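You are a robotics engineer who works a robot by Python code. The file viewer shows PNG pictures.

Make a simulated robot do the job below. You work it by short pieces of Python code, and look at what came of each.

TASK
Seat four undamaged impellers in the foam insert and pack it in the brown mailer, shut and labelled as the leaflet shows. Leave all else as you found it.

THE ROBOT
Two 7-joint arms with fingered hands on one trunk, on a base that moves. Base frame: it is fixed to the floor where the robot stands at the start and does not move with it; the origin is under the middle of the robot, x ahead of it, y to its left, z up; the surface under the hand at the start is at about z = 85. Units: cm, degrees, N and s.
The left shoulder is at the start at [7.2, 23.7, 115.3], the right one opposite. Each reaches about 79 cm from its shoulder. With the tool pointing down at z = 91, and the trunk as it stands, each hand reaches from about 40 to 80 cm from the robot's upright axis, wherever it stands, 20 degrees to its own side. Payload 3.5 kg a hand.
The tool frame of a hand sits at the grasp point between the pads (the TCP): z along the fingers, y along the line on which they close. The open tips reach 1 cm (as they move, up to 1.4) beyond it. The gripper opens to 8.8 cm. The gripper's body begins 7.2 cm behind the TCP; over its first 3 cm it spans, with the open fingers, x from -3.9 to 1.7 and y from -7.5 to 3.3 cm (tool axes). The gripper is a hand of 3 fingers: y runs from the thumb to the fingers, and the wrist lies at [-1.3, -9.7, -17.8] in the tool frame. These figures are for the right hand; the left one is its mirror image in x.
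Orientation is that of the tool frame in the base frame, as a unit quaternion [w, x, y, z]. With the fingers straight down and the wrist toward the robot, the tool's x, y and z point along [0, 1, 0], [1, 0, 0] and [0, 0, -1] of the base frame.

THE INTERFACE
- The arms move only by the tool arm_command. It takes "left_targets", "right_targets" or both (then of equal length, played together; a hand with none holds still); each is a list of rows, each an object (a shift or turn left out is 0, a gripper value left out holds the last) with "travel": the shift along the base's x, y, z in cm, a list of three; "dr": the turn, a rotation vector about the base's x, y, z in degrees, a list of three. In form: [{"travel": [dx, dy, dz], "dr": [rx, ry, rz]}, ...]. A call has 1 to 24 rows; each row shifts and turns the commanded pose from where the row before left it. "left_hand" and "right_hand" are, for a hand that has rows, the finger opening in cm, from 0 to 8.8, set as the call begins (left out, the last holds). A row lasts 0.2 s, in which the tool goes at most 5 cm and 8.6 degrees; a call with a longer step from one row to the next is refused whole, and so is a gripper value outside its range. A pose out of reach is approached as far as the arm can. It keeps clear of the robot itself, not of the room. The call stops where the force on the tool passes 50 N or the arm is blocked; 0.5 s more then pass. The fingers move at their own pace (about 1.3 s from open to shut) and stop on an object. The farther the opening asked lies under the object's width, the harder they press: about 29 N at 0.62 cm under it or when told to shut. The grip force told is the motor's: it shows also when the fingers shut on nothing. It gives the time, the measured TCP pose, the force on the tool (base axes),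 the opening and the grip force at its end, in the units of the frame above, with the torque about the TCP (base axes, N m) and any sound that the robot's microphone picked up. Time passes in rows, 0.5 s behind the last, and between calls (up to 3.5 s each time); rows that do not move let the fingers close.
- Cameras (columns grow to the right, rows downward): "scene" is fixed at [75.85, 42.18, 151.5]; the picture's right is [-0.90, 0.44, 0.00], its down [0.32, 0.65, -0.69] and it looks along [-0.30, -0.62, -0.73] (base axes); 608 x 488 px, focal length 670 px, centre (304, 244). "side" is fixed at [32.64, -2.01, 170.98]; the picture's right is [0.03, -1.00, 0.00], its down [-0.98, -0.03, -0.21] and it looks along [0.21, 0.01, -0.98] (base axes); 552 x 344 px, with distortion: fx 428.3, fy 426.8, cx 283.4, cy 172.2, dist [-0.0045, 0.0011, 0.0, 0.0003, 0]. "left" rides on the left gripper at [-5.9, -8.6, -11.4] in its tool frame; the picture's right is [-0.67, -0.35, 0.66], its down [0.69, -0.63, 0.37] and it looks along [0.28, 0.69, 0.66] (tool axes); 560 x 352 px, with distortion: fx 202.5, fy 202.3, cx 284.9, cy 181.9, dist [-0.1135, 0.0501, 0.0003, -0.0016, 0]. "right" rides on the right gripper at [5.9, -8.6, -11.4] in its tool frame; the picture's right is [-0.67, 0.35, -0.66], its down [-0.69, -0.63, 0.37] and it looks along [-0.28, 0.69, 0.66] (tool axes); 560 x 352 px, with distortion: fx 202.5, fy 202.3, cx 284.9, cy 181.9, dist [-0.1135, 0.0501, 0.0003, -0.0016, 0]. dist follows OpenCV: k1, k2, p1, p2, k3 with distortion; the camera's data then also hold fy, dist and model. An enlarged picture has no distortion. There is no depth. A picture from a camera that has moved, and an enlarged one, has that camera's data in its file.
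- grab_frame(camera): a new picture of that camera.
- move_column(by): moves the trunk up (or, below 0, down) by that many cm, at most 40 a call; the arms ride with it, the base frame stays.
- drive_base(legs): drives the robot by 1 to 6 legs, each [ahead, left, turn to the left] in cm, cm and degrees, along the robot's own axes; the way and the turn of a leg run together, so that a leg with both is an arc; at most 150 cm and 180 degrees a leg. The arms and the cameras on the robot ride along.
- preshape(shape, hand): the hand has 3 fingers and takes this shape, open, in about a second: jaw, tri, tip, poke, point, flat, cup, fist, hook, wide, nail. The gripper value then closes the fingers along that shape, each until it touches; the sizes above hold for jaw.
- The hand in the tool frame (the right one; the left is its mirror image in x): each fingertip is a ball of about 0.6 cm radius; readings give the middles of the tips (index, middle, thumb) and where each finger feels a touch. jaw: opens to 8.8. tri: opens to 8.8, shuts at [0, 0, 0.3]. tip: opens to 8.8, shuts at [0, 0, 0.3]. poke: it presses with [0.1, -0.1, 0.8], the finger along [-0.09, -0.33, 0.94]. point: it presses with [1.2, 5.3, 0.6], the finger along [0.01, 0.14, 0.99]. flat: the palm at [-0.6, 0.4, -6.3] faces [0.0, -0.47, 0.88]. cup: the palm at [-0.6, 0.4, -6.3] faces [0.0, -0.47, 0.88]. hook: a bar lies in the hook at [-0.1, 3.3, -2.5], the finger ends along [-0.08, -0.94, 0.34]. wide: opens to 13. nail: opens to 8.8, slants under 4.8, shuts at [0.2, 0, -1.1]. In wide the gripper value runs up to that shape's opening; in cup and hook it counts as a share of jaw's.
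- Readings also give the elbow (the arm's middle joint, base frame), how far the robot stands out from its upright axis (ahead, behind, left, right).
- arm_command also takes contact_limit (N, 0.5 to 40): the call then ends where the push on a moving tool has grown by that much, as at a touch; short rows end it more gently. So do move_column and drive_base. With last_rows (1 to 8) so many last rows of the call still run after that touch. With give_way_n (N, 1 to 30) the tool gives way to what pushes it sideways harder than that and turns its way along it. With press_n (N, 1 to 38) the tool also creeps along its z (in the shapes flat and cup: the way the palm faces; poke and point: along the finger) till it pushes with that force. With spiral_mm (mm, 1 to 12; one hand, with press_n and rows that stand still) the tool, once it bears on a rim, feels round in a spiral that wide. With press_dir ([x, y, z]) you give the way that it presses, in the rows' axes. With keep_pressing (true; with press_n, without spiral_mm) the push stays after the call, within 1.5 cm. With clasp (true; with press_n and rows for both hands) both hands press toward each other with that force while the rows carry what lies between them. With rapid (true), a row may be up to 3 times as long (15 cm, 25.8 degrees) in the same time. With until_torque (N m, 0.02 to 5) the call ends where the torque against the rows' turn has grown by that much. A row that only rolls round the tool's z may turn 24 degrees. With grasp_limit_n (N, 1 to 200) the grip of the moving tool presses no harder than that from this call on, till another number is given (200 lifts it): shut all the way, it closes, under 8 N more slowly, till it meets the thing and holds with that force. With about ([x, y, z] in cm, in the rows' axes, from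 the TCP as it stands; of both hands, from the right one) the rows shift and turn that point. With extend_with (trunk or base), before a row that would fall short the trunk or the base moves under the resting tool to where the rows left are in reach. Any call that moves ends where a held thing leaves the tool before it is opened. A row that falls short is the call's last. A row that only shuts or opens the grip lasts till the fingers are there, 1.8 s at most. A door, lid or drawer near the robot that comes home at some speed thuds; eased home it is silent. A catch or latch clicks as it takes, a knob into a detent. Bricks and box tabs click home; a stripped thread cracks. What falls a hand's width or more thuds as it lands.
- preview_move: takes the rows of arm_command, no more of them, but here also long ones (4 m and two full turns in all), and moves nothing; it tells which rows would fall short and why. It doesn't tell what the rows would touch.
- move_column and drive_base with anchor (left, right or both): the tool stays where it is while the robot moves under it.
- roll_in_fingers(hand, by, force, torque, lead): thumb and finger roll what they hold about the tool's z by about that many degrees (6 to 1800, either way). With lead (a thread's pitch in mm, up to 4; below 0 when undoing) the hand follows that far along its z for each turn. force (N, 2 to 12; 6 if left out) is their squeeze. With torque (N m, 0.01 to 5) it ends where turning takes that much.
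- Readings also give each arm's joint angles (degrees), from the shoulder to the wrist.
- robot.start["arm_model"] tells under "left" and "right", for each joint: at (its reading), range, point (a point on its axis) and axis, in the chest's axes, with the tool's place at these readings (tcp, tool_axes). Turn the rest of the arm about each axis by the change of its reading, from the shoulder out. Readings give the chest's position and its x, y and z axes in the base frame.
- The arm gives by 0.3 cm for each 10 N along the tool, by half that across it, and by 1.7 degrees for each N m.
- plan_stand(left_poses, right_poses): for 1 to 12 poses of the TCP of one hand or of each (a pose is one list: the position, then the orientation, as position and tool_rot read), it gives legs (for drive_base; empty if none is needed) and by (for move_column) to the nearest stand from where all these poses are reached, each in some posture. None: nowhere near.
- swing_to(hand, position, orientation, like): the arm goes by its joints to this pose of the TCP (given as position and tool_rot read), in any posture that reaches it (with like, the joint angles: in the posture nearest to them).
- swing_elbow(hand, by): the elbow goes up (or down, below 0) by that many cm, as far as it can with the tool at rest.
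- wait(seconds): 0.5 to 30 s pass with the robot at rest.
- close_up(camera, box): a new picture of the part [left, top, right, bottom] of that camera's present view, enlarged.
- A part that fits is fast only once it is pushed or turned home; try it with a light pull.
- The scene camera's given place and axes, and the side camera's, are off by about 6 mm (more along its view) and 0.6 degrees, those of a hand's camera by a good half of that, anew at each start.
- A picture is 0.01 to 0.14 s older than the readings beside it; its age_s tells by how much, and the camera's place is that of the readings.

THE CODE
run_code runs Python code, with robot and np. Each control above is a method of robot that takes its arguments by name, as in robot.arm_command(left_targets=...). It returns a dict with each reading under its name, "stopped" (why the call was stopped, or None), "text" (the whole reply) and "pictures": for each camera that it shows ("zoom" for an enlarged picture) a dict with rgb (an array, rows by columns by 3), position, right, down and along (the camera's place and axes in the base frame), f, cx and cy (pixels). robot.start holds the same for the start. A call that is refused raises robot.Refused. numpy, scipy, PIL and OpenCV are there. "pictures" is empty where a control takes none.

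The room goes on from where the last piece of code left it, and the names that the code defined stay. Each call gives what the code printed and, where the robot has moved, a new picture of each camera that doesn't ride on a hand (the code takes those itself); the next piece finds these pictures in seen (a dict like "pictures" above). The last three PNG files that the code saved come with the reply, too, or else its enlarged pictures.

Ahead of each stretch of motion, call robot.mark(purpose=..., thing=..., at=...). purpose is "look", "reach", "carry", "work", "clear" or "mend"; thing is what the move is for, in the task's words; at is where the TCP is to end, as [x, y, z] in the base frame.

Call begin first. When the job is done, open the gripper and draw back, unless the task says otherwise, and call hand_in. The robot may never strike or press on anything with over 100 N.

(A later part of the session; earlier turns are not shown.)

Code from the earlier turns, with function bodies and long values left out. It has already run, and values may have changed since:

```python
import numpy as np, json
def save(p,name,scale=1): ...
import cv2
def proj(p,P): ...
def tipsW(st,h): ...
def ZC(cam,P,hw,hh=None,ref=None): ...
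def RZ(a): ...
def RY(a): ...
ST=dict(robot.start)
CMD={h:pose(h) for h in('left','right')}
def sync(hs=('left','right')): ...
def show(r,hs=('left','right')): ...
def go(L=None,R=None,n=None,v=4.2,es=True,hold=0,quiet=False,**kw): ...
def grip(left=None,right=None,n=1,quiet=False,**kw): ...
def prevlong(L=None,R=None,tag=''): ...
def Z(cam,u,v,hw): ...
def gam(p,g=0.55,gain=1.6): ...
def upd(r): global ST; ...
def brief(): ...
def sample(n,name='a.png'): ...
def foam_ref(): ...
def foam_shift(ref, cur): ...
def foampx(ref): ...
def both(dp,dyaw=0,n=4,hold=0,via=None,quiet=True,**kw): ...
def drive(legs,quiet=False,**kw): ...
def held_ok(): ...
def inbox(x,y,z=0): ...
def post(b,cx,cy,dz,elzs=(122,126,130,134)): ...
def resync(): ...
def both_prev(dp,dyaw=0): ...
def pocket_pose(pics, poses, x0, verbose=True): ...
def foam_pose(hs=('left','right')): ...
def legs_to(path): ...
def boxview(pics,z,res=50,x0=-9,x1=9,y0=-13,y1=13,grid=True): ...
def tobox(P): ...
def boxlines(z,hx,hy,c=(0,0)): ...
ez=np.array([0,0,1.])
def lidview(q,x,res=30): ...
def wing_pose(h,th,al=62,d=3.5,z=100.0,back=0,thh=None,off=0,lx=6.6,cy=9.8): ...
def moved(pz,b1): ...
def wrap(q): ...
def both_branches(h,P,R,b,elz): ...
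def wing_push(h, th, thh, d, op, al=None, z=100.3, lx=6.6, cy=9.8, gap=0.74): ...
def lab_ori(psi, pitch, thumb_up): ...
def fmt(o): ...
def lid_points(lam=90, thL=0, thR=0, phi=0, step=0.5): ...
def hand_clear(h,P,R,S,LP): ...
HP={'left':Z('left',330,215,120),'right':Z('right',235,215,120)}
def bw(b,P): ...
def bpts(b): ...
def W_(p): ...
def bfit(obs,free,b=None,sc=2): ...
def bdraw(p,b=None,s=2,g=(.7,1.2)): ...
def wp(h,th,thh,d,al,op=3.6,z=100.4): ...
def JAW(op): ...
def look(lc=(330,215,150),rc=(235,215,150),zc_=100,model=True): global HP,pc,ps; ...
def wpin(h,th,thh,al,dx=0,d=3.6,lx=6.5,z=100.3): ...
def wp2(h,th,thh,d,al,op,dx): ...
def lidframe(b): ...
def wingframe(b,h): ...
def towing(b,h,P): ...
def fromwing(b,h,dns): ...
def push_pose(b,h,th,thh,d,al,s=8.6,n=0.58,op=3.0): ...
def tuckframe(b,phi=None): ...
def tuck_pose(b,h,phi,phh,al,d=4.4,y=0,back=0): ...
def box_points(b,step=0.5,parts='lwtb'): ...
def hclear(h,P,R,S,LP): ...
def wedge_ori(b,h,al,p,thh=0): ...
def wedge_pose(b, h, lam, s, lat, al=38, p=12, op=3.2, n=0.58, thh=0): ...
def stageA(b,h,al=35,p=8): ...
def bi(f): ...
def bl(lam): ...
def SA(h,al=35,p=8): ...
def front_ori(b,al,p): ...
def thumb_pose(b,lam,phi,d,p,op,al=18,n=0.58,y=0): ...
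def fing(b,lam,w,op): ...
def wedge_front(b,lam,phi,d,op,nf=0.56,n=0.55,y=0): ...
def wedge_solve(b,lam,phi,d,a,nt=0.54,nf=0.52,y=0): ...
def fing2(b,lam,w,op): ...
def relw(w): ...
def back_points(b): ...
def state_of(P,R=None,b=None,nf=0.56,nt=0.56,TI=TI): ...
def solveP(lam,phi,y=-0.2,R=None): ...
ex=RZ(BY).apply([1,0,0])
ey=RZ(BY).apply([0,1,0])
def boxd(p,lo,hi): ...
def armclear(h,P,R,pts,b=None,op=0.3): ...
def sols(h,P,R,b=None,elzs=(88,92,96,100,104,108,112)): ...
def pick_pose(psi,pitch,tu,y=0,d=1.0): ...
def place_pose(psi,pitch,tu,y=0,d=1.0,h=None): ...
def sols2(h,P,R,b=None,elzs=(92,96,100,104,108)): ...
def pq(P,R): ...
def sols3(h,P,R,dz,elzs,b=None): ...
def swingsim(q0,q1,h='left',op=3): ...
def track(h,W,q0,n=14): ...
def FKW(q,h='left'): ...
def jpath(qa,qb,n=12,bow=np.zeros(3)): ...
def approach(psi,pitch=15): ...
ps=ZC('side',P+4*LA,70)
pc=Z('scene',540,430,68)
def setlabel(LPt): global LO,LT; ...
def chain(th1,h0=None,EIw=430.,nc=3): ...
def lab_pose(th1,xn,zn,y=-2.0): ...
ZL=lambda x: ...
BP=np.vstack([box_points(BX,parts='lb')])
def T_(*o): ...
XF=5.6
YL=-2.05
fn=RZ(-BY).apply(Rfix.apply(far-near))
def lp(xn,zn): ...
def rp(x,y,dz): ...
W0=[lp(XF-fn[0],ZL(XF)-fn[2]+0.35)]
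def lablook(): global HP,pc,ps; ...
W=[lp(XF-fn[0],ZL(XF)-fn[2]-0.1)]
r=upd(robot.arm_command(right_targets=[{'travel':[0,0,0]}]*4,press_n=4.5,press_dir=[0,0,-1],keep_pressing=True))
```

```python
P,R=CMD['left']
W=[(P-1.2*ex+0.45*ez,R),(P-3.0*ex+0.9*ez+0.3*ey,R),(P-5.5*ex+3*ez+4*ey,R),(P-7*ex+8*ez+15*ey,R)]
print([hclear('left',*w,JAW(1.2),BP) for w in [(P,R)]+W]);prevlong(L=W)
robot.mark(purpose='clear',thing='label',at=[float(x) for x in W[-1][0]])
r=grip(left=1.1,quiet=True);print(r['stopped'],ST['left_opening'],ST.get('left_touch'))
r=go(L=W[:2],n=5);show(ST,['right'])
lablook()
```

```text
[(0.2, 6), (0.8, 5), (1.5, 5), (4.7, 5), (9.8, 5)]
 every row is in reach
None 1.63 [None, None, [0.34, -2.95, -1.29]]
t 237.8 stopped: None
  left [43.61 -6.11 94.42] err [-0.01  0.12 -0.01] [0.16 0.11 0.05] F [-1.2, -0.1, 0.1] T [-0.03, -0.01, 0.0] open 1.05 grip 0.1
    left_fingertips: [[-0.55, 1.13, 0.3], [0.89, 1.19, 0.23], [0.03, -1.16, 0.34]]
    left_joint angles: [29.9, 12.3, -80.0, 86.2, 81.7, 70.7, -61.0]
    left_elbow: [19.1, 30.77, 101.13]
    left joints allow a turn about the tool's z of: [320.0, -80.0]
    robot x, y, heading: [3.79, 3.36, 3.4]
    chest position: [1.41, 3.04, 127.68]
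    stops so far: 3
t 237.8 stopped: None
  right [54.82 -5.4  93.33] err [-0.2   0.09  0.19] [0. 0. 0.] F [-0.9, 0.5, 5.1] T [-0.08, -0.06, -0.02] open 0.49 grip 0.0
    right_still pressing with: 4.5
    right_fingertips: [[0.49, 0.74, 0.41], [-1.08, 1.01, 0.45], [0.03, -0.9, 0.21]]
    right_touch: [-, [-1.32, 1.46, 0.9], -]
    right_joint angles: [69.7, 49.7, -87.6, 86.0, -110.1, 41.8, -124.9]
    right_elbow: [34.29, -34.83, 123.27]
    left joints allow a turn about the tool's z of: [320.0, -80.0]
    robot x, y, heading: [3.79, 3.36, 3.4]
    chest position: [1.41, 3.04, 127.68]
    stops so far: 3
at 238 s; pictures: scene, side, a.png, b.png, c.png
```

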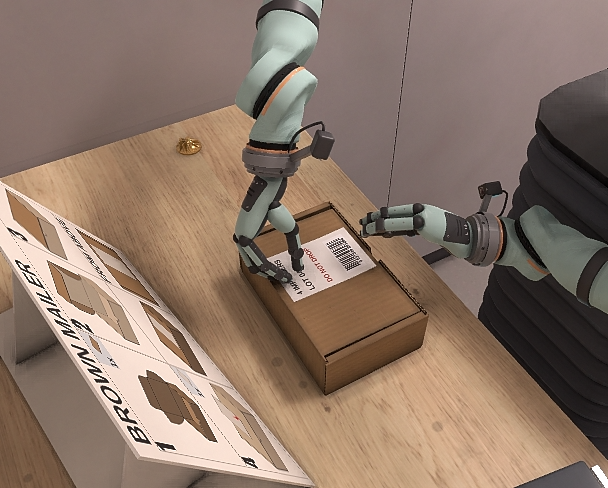

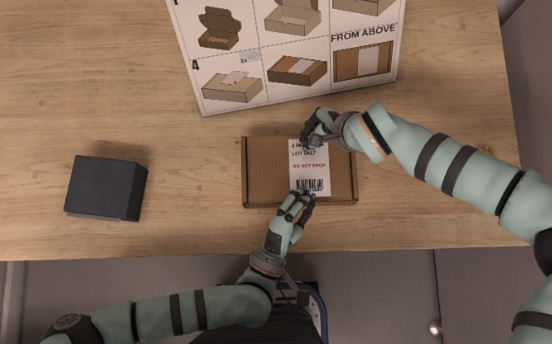

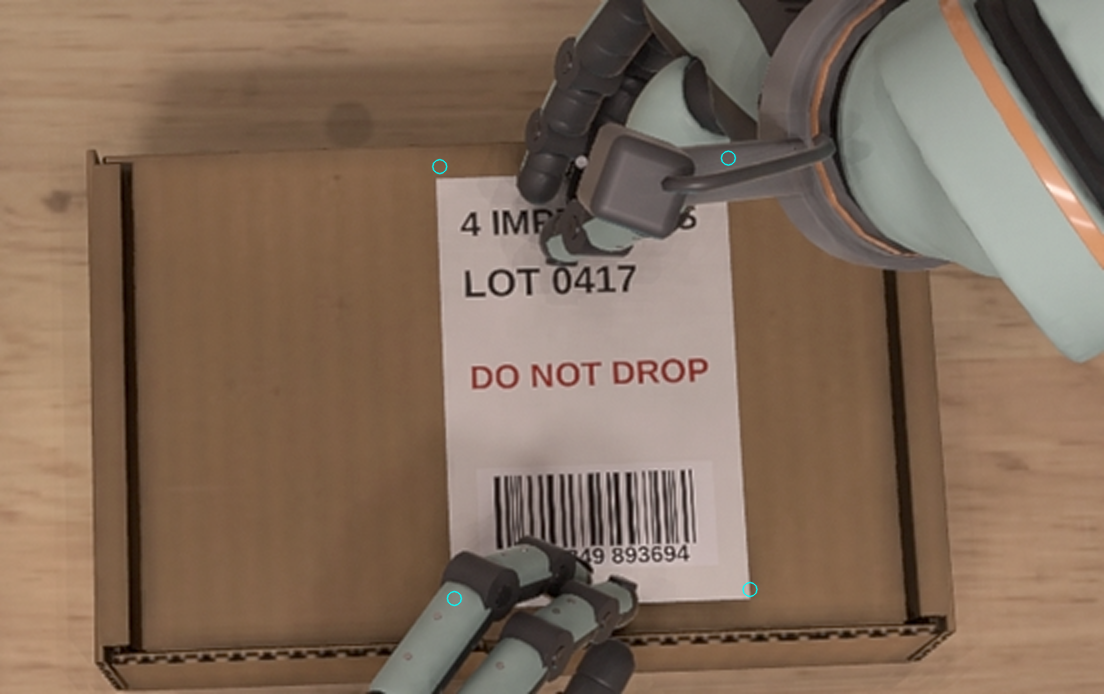

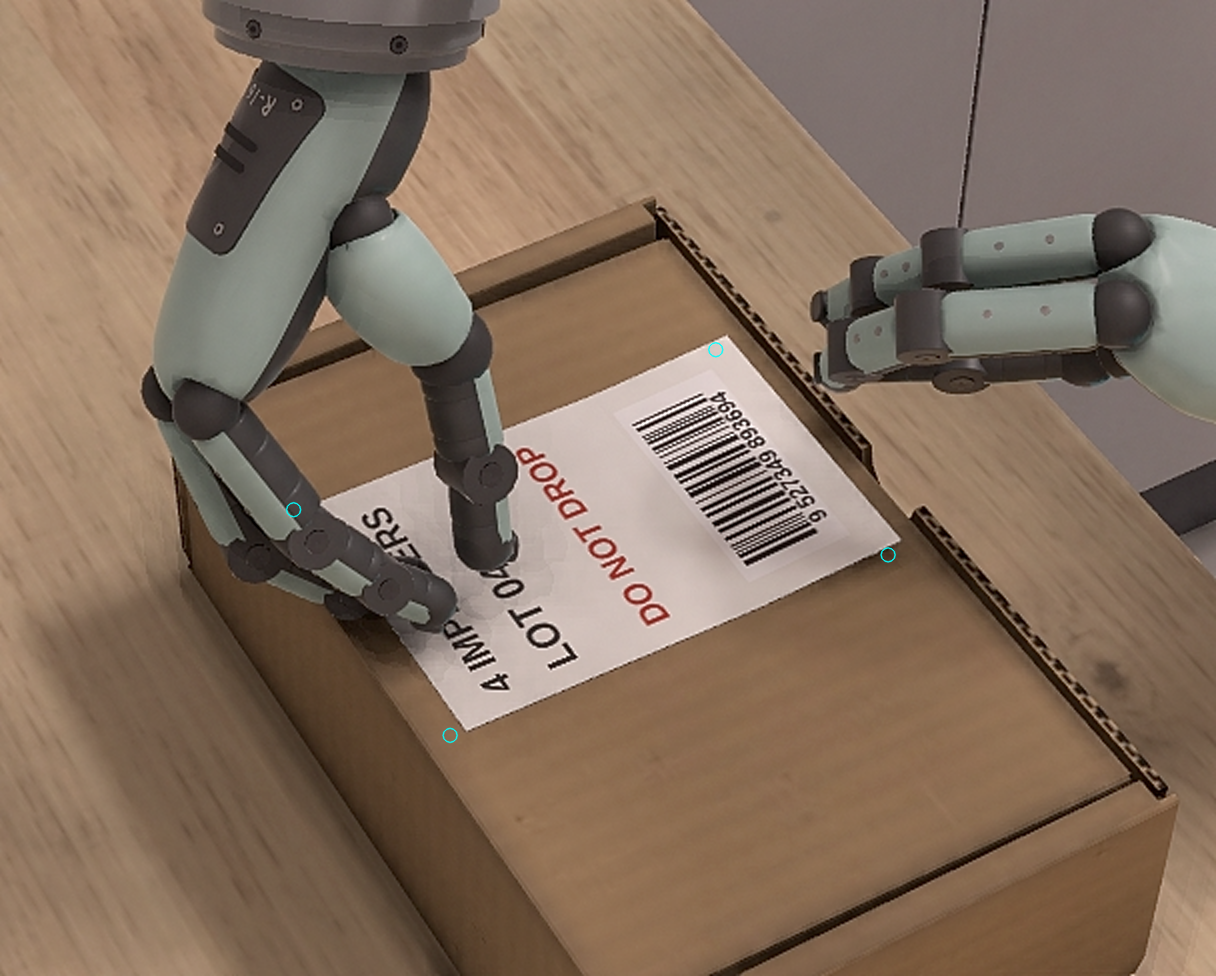

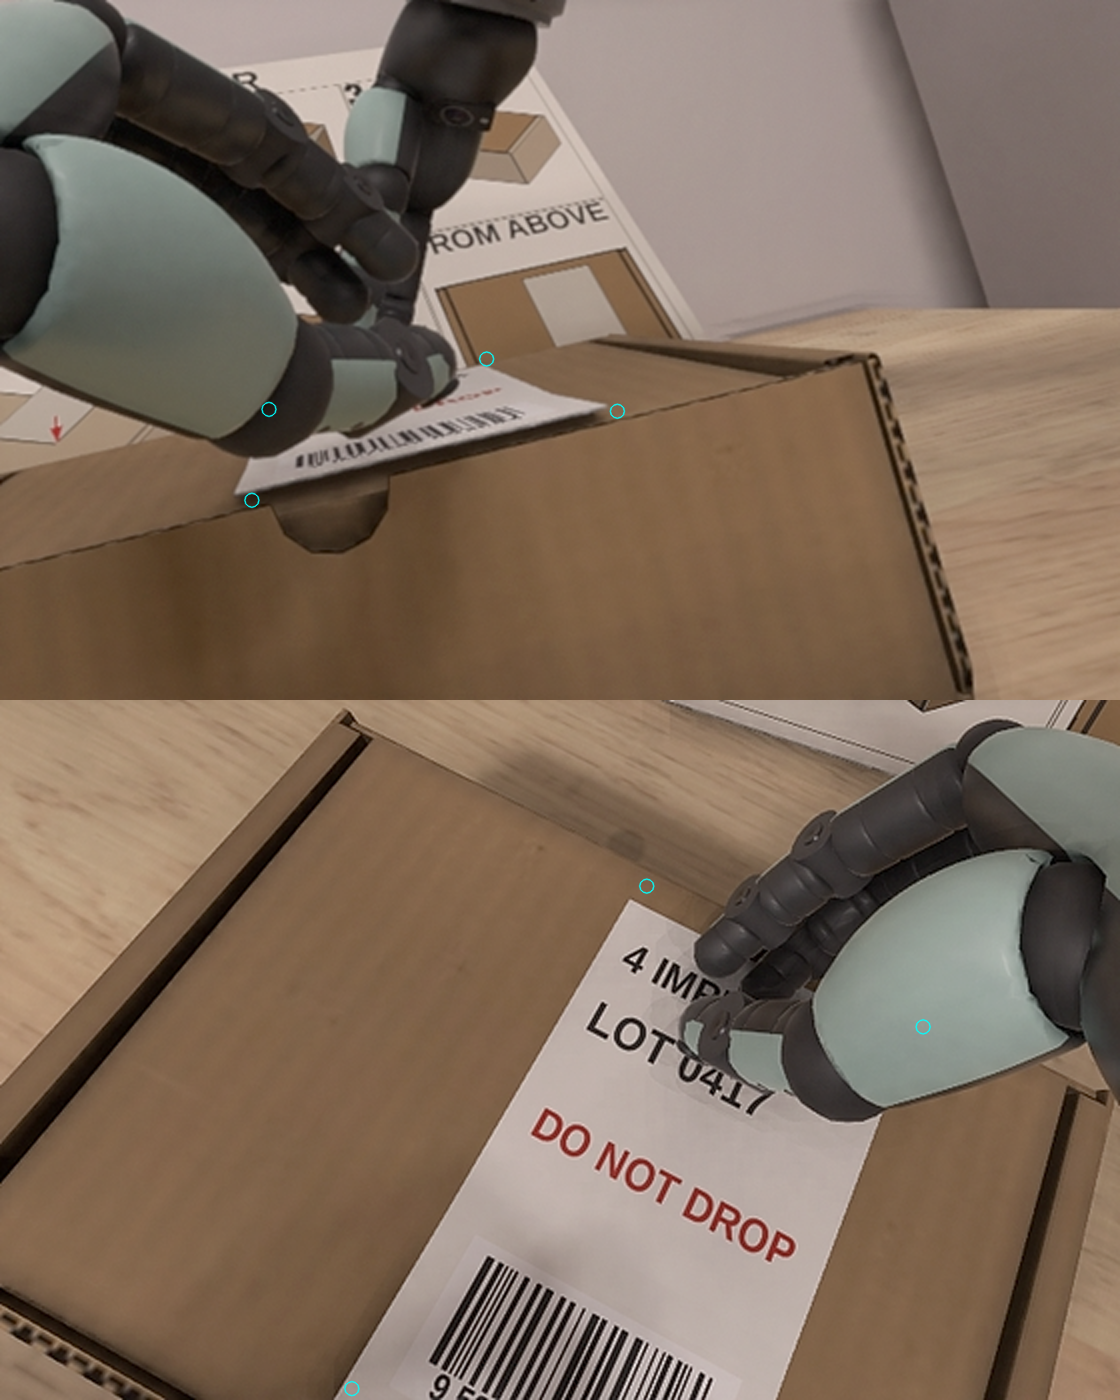

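```python
r=go(L=W[2:],v=4.2,left_hand=8.0)
obs=[(ps,dict(BL=(87,163),FL=(96,654),FR=(953,622))),(pc,dict(FL=(1176,800),FR=(652,200),lidR=(667,238),lidL=(1135,776)))]
b2=bfit(obs,['x','y','yaw','lam']);BX=b2;BC=np.array([BX['x'],BX['y']]);BY=BX['yaw'];ex=RZ(BY).apply([1,0,0]);ey=RZ(BY).apply([0,1,0])
def mid_tip(): return tobox(tipsW(ST,'right')[1])
def wipe(pts,n,f=4.0,**kw):
    p=mid_tip();wp=[np.array([p[0],p[1]])]+[np.array(x,float) for x in pts];seg=[np.linalg.norm(b-a) for a,b in zip(wp,wp[1:])];cs=np.r_[0,np.cumsum(seg)]
    s=np.linspace(0,cs[-1],n+1);X=np.interp(s,cs,[w[0] for w in wp]);Y=np.interp(s,cs,[w[1] for w in wp])
    Pw=np.array([inbox(x,y,ZL(x)) for x,y in zip(X,Y)])
    rows=[{'travel':[float(v) for v in d]} for d in np.diff(Pw,axis=0)]
    r=upd(robot.arm_command(right_targets=rows,press_n=f,press_dir=[0,0,-1],**kw));sync(['right']);show(r,['right']);t=mid_tip();print('tip',np.round(t,2),'over lid',round(t[2]-ZL(t[0]),2));return r
print(np.round(mid_tip(),2))
robot.mark(purpose='work',thing='label',at=[float(x) for x in rp(-4.2,YL,0)[0]])
r=wipe([(-4.2,YL)],10,keep_pressing=True)
lablook()
```

```text
t 240.2 stopped: None
  left [ 38.91   8.19 101.64] err [ 0.12 -0.02  0.11] [ 0.08 -0.15  0.02] F [0.3, -0.3, -0.3] T [0.02, 0.0, 0.03] open 8.07 grip 0.1
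    left_fingertips: [[-0.53, 4.63, 0.33], [0.92, 4.57, 0.26], [-0.02, -4.72, 0.22]]
    left_joint angles: [23.4, 43.1, -77.2, 122.8, 85.0, 70.2, -67.1]
    left_elbow: [14.97, 45.76, 106.16]
    left joints allow a turn about the tool's z of: [310.0, -180.0]
    robot x, y, heading: [3.79, 3.36, 3.4]
    chest position: [1.43, 3.18, 127.58]
    stops so far: 3
{'x': 50.55, 'y': -4.18, 'yaw': 3.76, 'lam': -1.11, 'thL': 88, 'thR': 88, 'phi': 88, 'bt': -1.94} [0.05 0.11 0.15 0.05 0.03 0.09 0.07]
[ 4.91 -2.07 92.33]
t 242.7 stopped: None
  right [45.71 -5.99 92.93] err [0. 0. 0.] [0. 0. 0.] F [0.5, 0.1, 3.8] T [-0.03, -0.07, 0.01] open 0.52 grip 0.0
    right_still pressing with: 4
    right_fingertips: [[0.49, 0.74, 0.41], [-0.87, 0.76, 0.24], [0.03, -0.9, 0.21]]
    right_touch: [-, [-1.29, 1.22, 0.71], -]
    right_joint angles: [64.9, 58.5, -88.3, 109.0, -134.0, 44.2, -101.6]
    right_elbow: [31.35, -38.85, 123.55]
    right joints allow a turn about the tool's z of: [310.0, -20.0]
    robot x, y, heading: [3.79, 3.36, 3.4]
    chest position: [1.4, 3.18, 127.58]
    stops so far: 3
tip [-4.44 -2.14 92.09] over lid 0.69
at 243 s; pictures: scene, side, a.png, b.png, c.png
```

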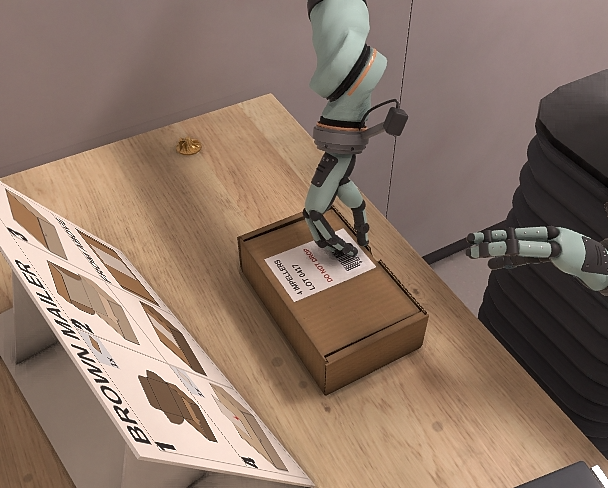

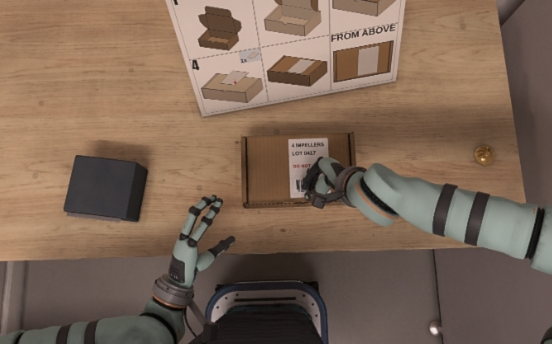

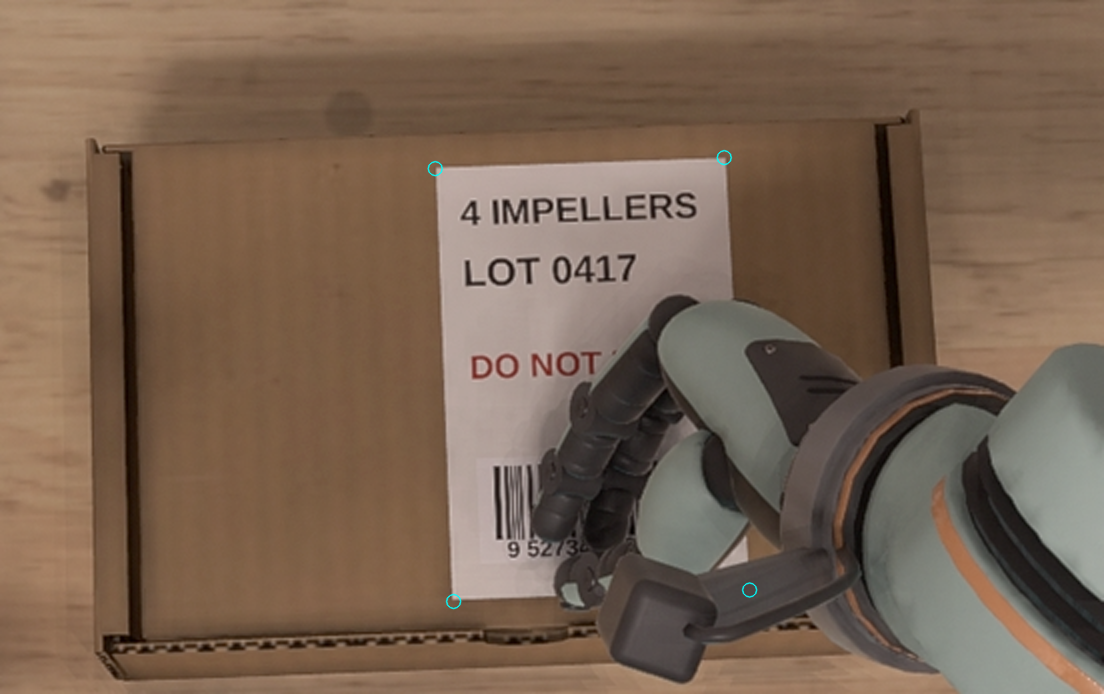

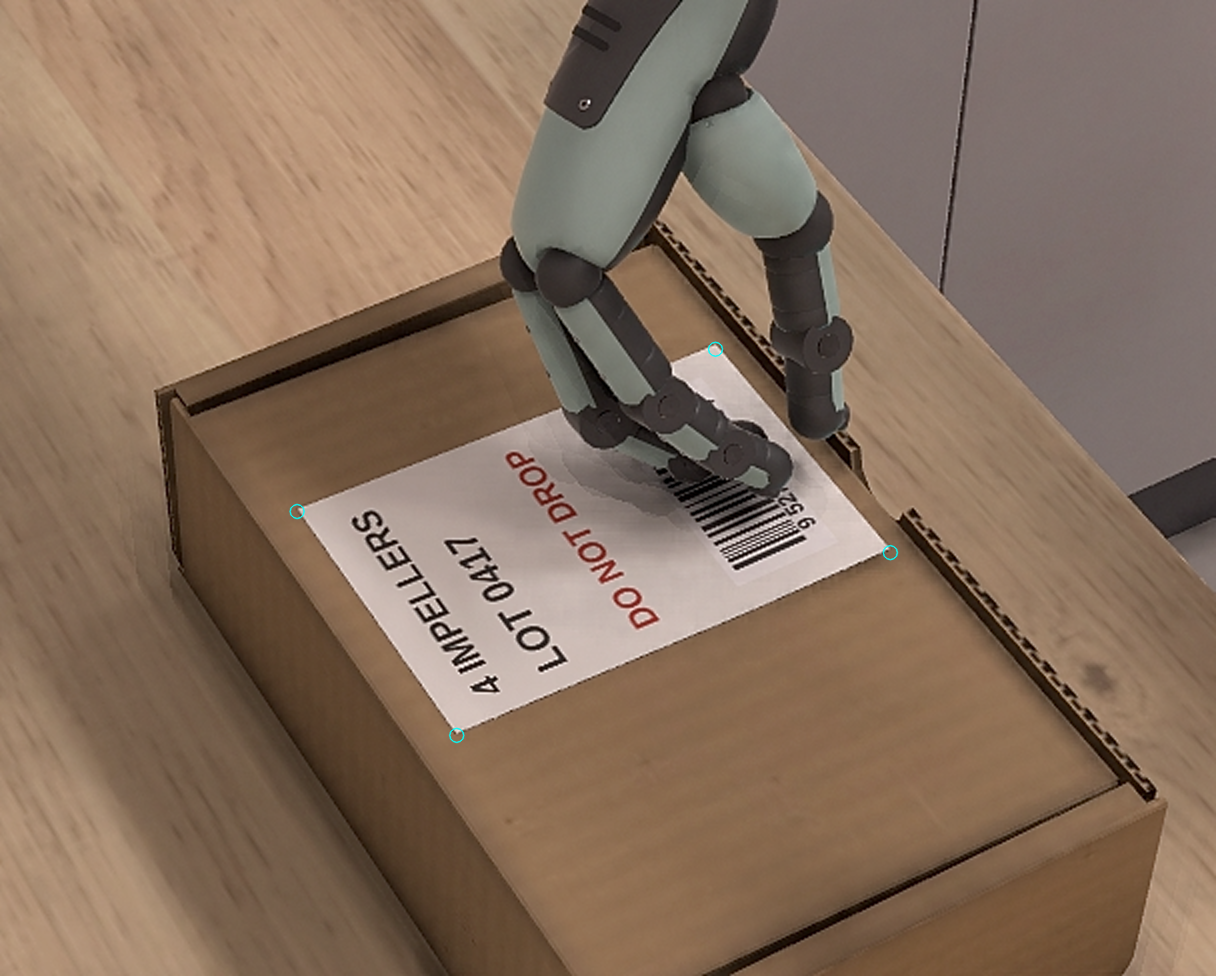

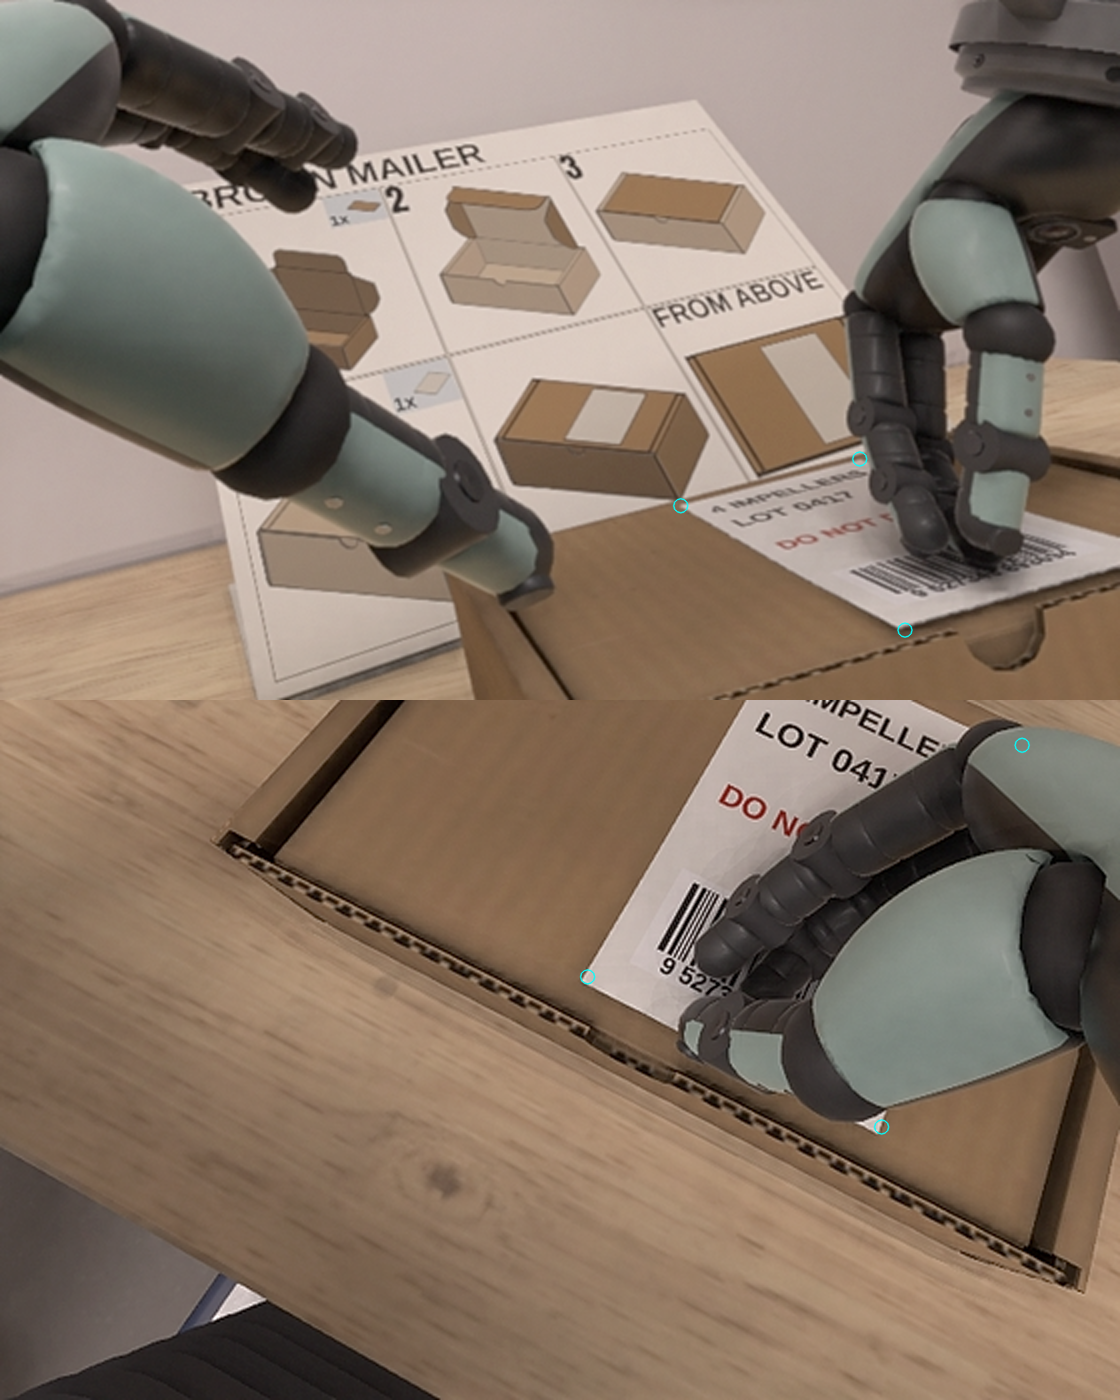

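```python
robot.mark(purpose='work',thing='label',at=[float(x) for x in rp(-5.3,YL,0)[0]])
r=wipe([(-5.3,YL+0.4),(-5.3,YL+3.1),(4.6,YL+3.1),(4.6,YL)],17,f=5.0,keep_pressing=True)
if not r['stopped']:
    r=wipe([(4.6,YL-2.9),(-5.2,YL-2.9),(-5.2,YL-0.2)],16,f=5.0)
lablook()
```

```text
t 246.6 stopped: None
  right [54.81 -5.13 93.46] err [0. 0. 0.] [0. 0. 0.] F [-0.2, 3.4, 8.3] T [-0.02, -0.07, 0.03] open 0.55 grip 0.1
    right_still pressing with: 5
    right_fingertips: [[0.49, 0.74, 0.41], [-0.89, 1.16, 0.4], [0.03, -0.9, 0.21]]
    right_touch: [-, [-1.22, 1.55, 0.87], -]
    right_joint angles: [69.1, 49.5, -86.6, 86.0, -110.7, 42.2, -125.0]
    right_elbow: [34.1, -34.69, 123.23]
    right joints allow a turn about the tool's z of: [100.0, -20.0]
    robot x, y, heading: [3.79, 3.37, 3.4]
    chest position: [1.34, 3.17, 127.61]
    stops so far: 3
tip [ 5.03 -1.82 92.34] over lid 0.61
t 250.3 stopped: None
  right [44.59 -6.49 92.74] err [0. 0. 0.] [0. 0. 0.] F [-1.0, -0.2, 2.4] T [-0.02, -0.05, -0.03] open 0.51 grip 0.0
    right_fingertips: [[0.49, 0.74, 0.41], [-0.94, 0.75, 0.24], [0.03, -0.9, 0.21]]
    right_touch: [-, [-1.22, 1.09, 0.73], -]
    right_joint angles: [62.1, 59.8, -86.3, 111.5, -136.7, 45.9, -101.4]
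    right_elbow: [30.75, -39.46, 122.67]
    right joints allow a turn about the tool's z of: [320.0, -20.0]
    robot x, y, heading: [3.79, 3.36, 3.4]
    chest position: [1.4, 3.06, 127.58]
    stops so far: 3
tip [-5.62 -2.63 91.87] over lid 0.51
at 250 s; pictures: scene, side, a.png, b.png, c.png
```

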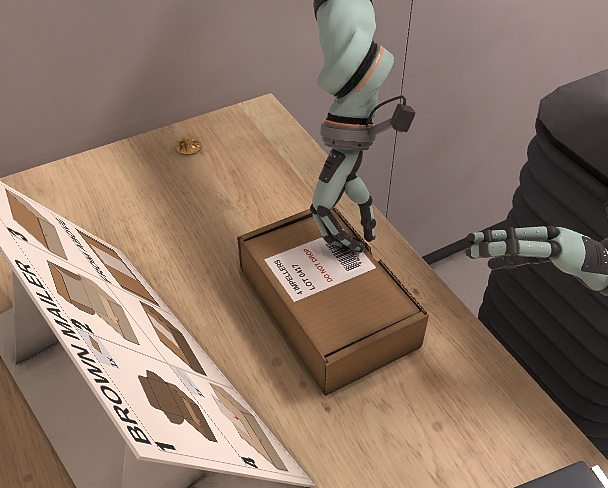

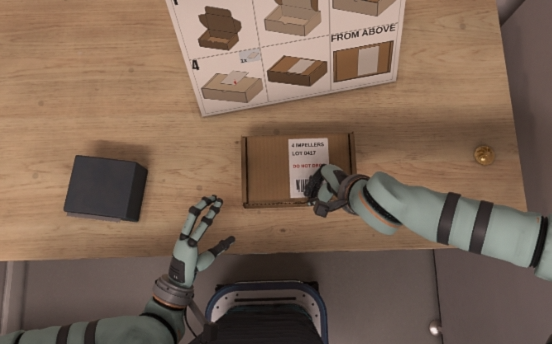

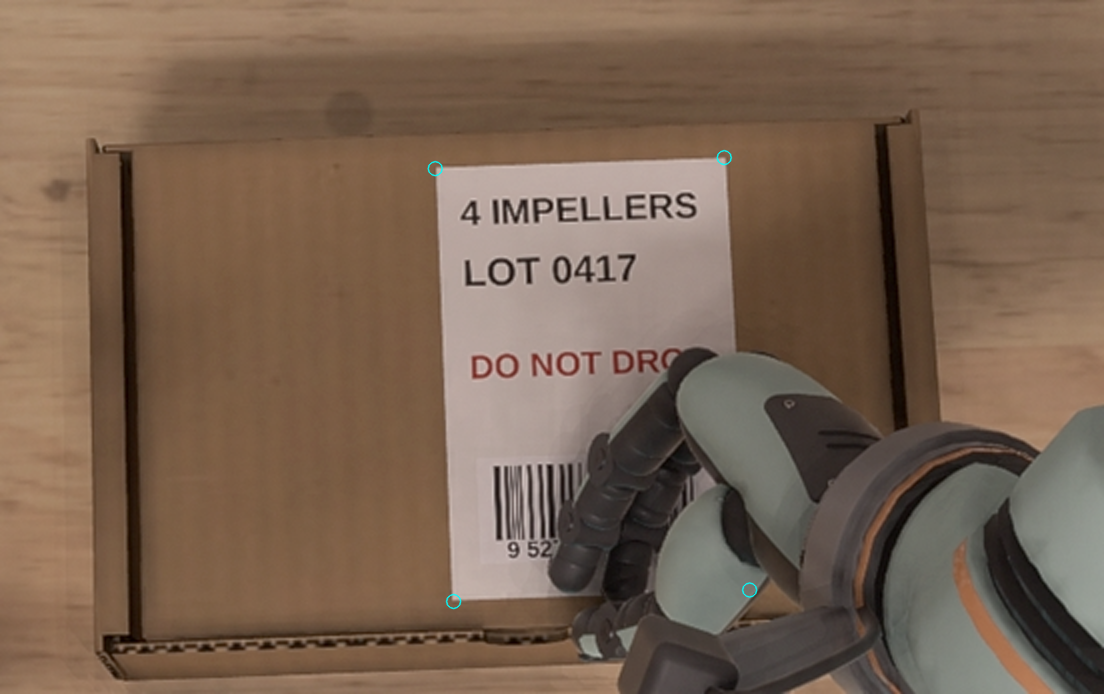

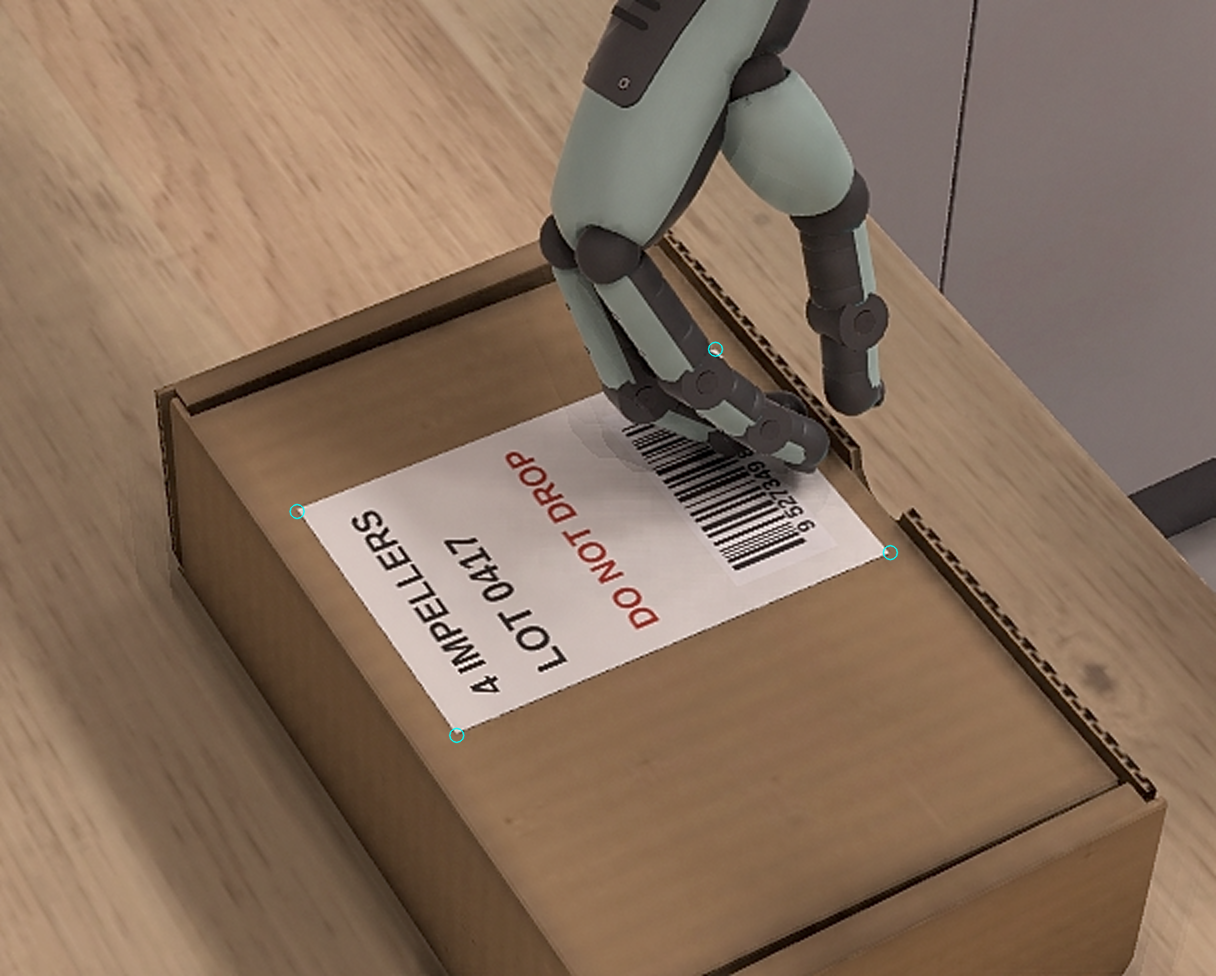

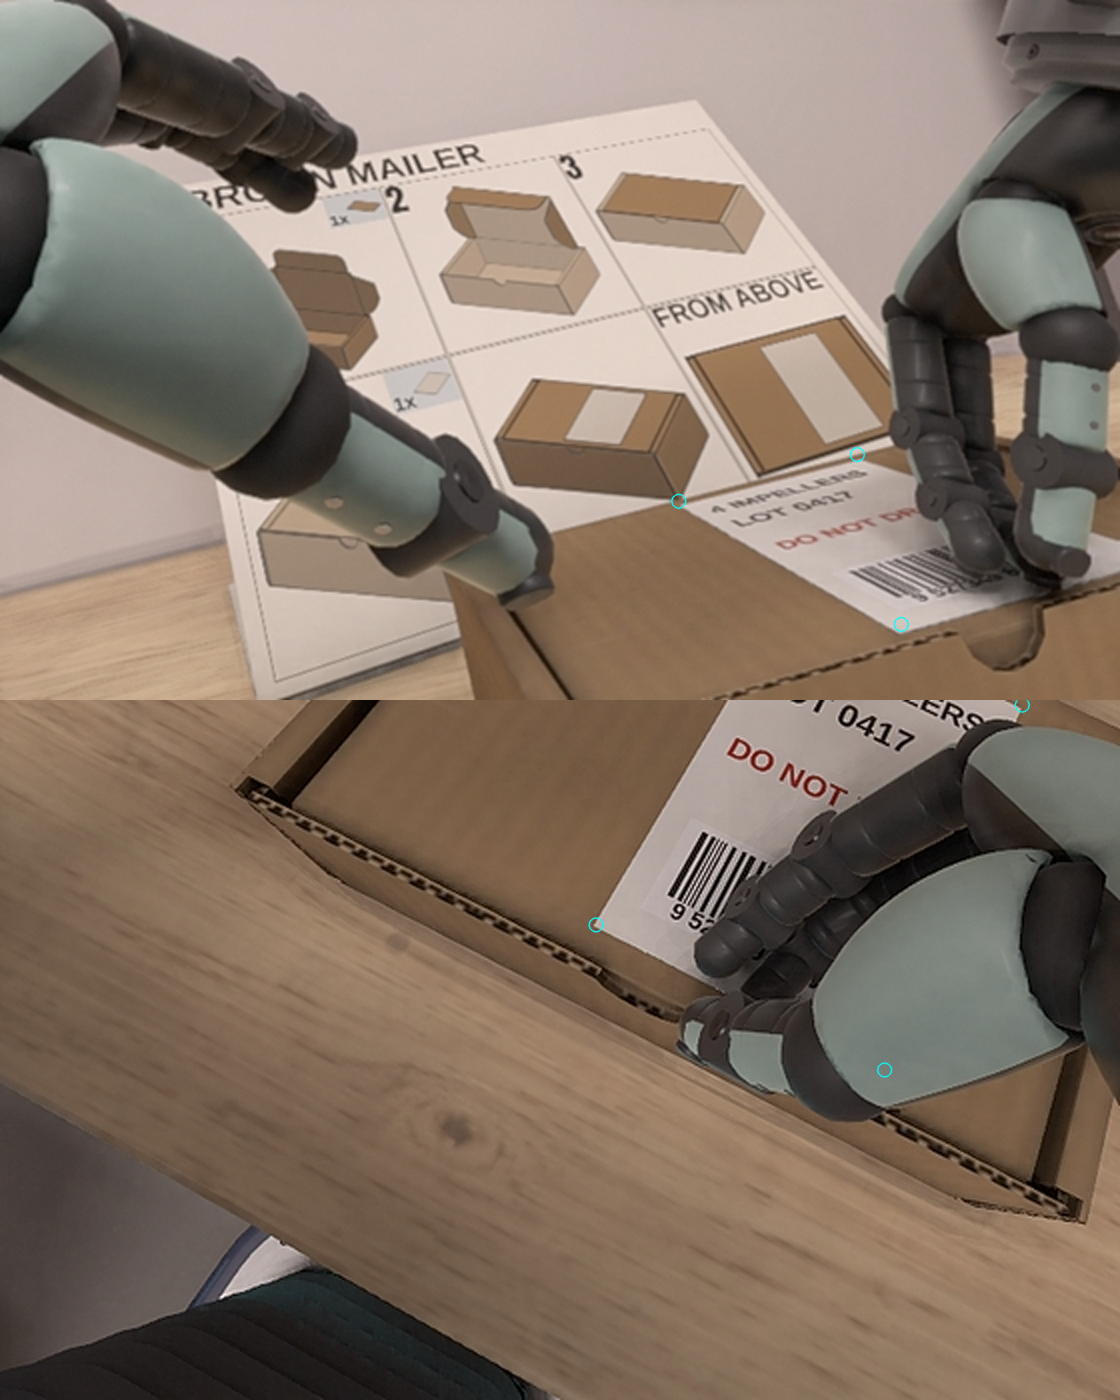

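```python
P,R=CMD['right']
END=(P+[0.5,-7,13],RZ(BY)*RY(-12)*RZ(-BY)*R)
prevlong(R=[(P+[0,0,3],R),END])
track('right',[(P+[0,0,3],R),END],ST['right_joint angles'],3)
robot.mark(purpose='clear',thing='mailer',at=[float(x) for x in END[0]])
r=go(R=[(P+[0,0,3],R)],n=2,es=False,quiet=True)
r=go(R=[END],n=6,right_hand=8.0)
show(ST,['left'])
pa=ZC('side',inbox(0,0,92),75);pb=ZC('scene',inbox(0,0,89),125);pl=Z('left',400,270,130)
f=lambda p:cv2.resize(gam(p,.8,1.05).astype(np.uint8),None,fx=2,fy=2,interpolation=cv2.INTER_CUBIC)
save(f(pa),'a.png');save(f(pb),'b.png')
s0=robot.start['pictures'];now={k:robot.grab_frame(camera=k)['pictures'][k]['rgb'] for k in('side','scene')}
save(np.vstack([np.hstack([s0['side']['rgb'],now['side']]),cv2.resize(np.hstack([s0['scene']['rgb'],now['scene']]),(1104,443))]),'c.png')
```

```text
every row is in reach
[44.6 -6.5 92.7] [  62   59  -86  111 -136   46 -102] 0.0 [ 31. -40. 123.] [11.5 34.3  4.9 36.2]
[44.7 -7.6 99.8] [  67   68  -83  121 -136   50 -101] 0.0 [ 29. -42. 127.] [18.7 38.  12.1 35.5]
[ 45.1 -13.5 105.7] [  69   84  -81  128 -130   44 -107] 0.0 [ 24. -46. 132.] [24.8 45.8 18.3 36.4]
t 253.2 stopped: None
  right [ 45.2  -13.61 105.76] err [ 0.11 -0.12  0.02] [ 0.09 -0.15  0.06] F [-0.2, 0.8, 0.1] T [-0.03, 0.01, -0.03] open 8.08 grip 0.1
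    right_fingertips: [[0.5, 4.58, 0.39], [-0.93, 4.65, 0.4], [0.0, -4.67, 0.22]]
    right_joint angles: [68.3, 84.3, -80.1, 128.7, -130.2, 43.5, -106.7]
    right_elbow: [23.41, -46.18, 131.66]
    right joints allow a turn about the tool's z of: [320.0, -20.0]
    robot x, y, heading: [3.79, 3.37, 3.4]
    chest position: [1.38, 3.01, 127.58]
    stops so far: 3
t 253.2 stopped: None
  left [ 38.9    8.15 101.53] err [ 0.11 -0.06 -0.  ] [ 0.14 -0.02  0.1 ] F [0.2, -0.2, 0.1] T [0.02, 0.01, 0.0] open 8.07 grip 0.1
    left_fingertips: [[-0.53, 4.63, 0.33], [0.92, 4.57, 0.26], [-0.02, -4.72, 0.22]]
    left_joint angles: [23.5, 43.1, -77.2, 122.7, 85.1, 70.1, -67.0]
    left_elbow: [14.97, 45.76, 106.16]
    right joints allow a turn about the tool's z of: [320.0, -20.0]
    robot x, y, heading: [3.79, 3.37, 3.4]
    chest position: [1.38, 3.01, 127.58]
    stops so far: 3
at 253 s; pictures: scene, side, a.png, b.png, c.png
```

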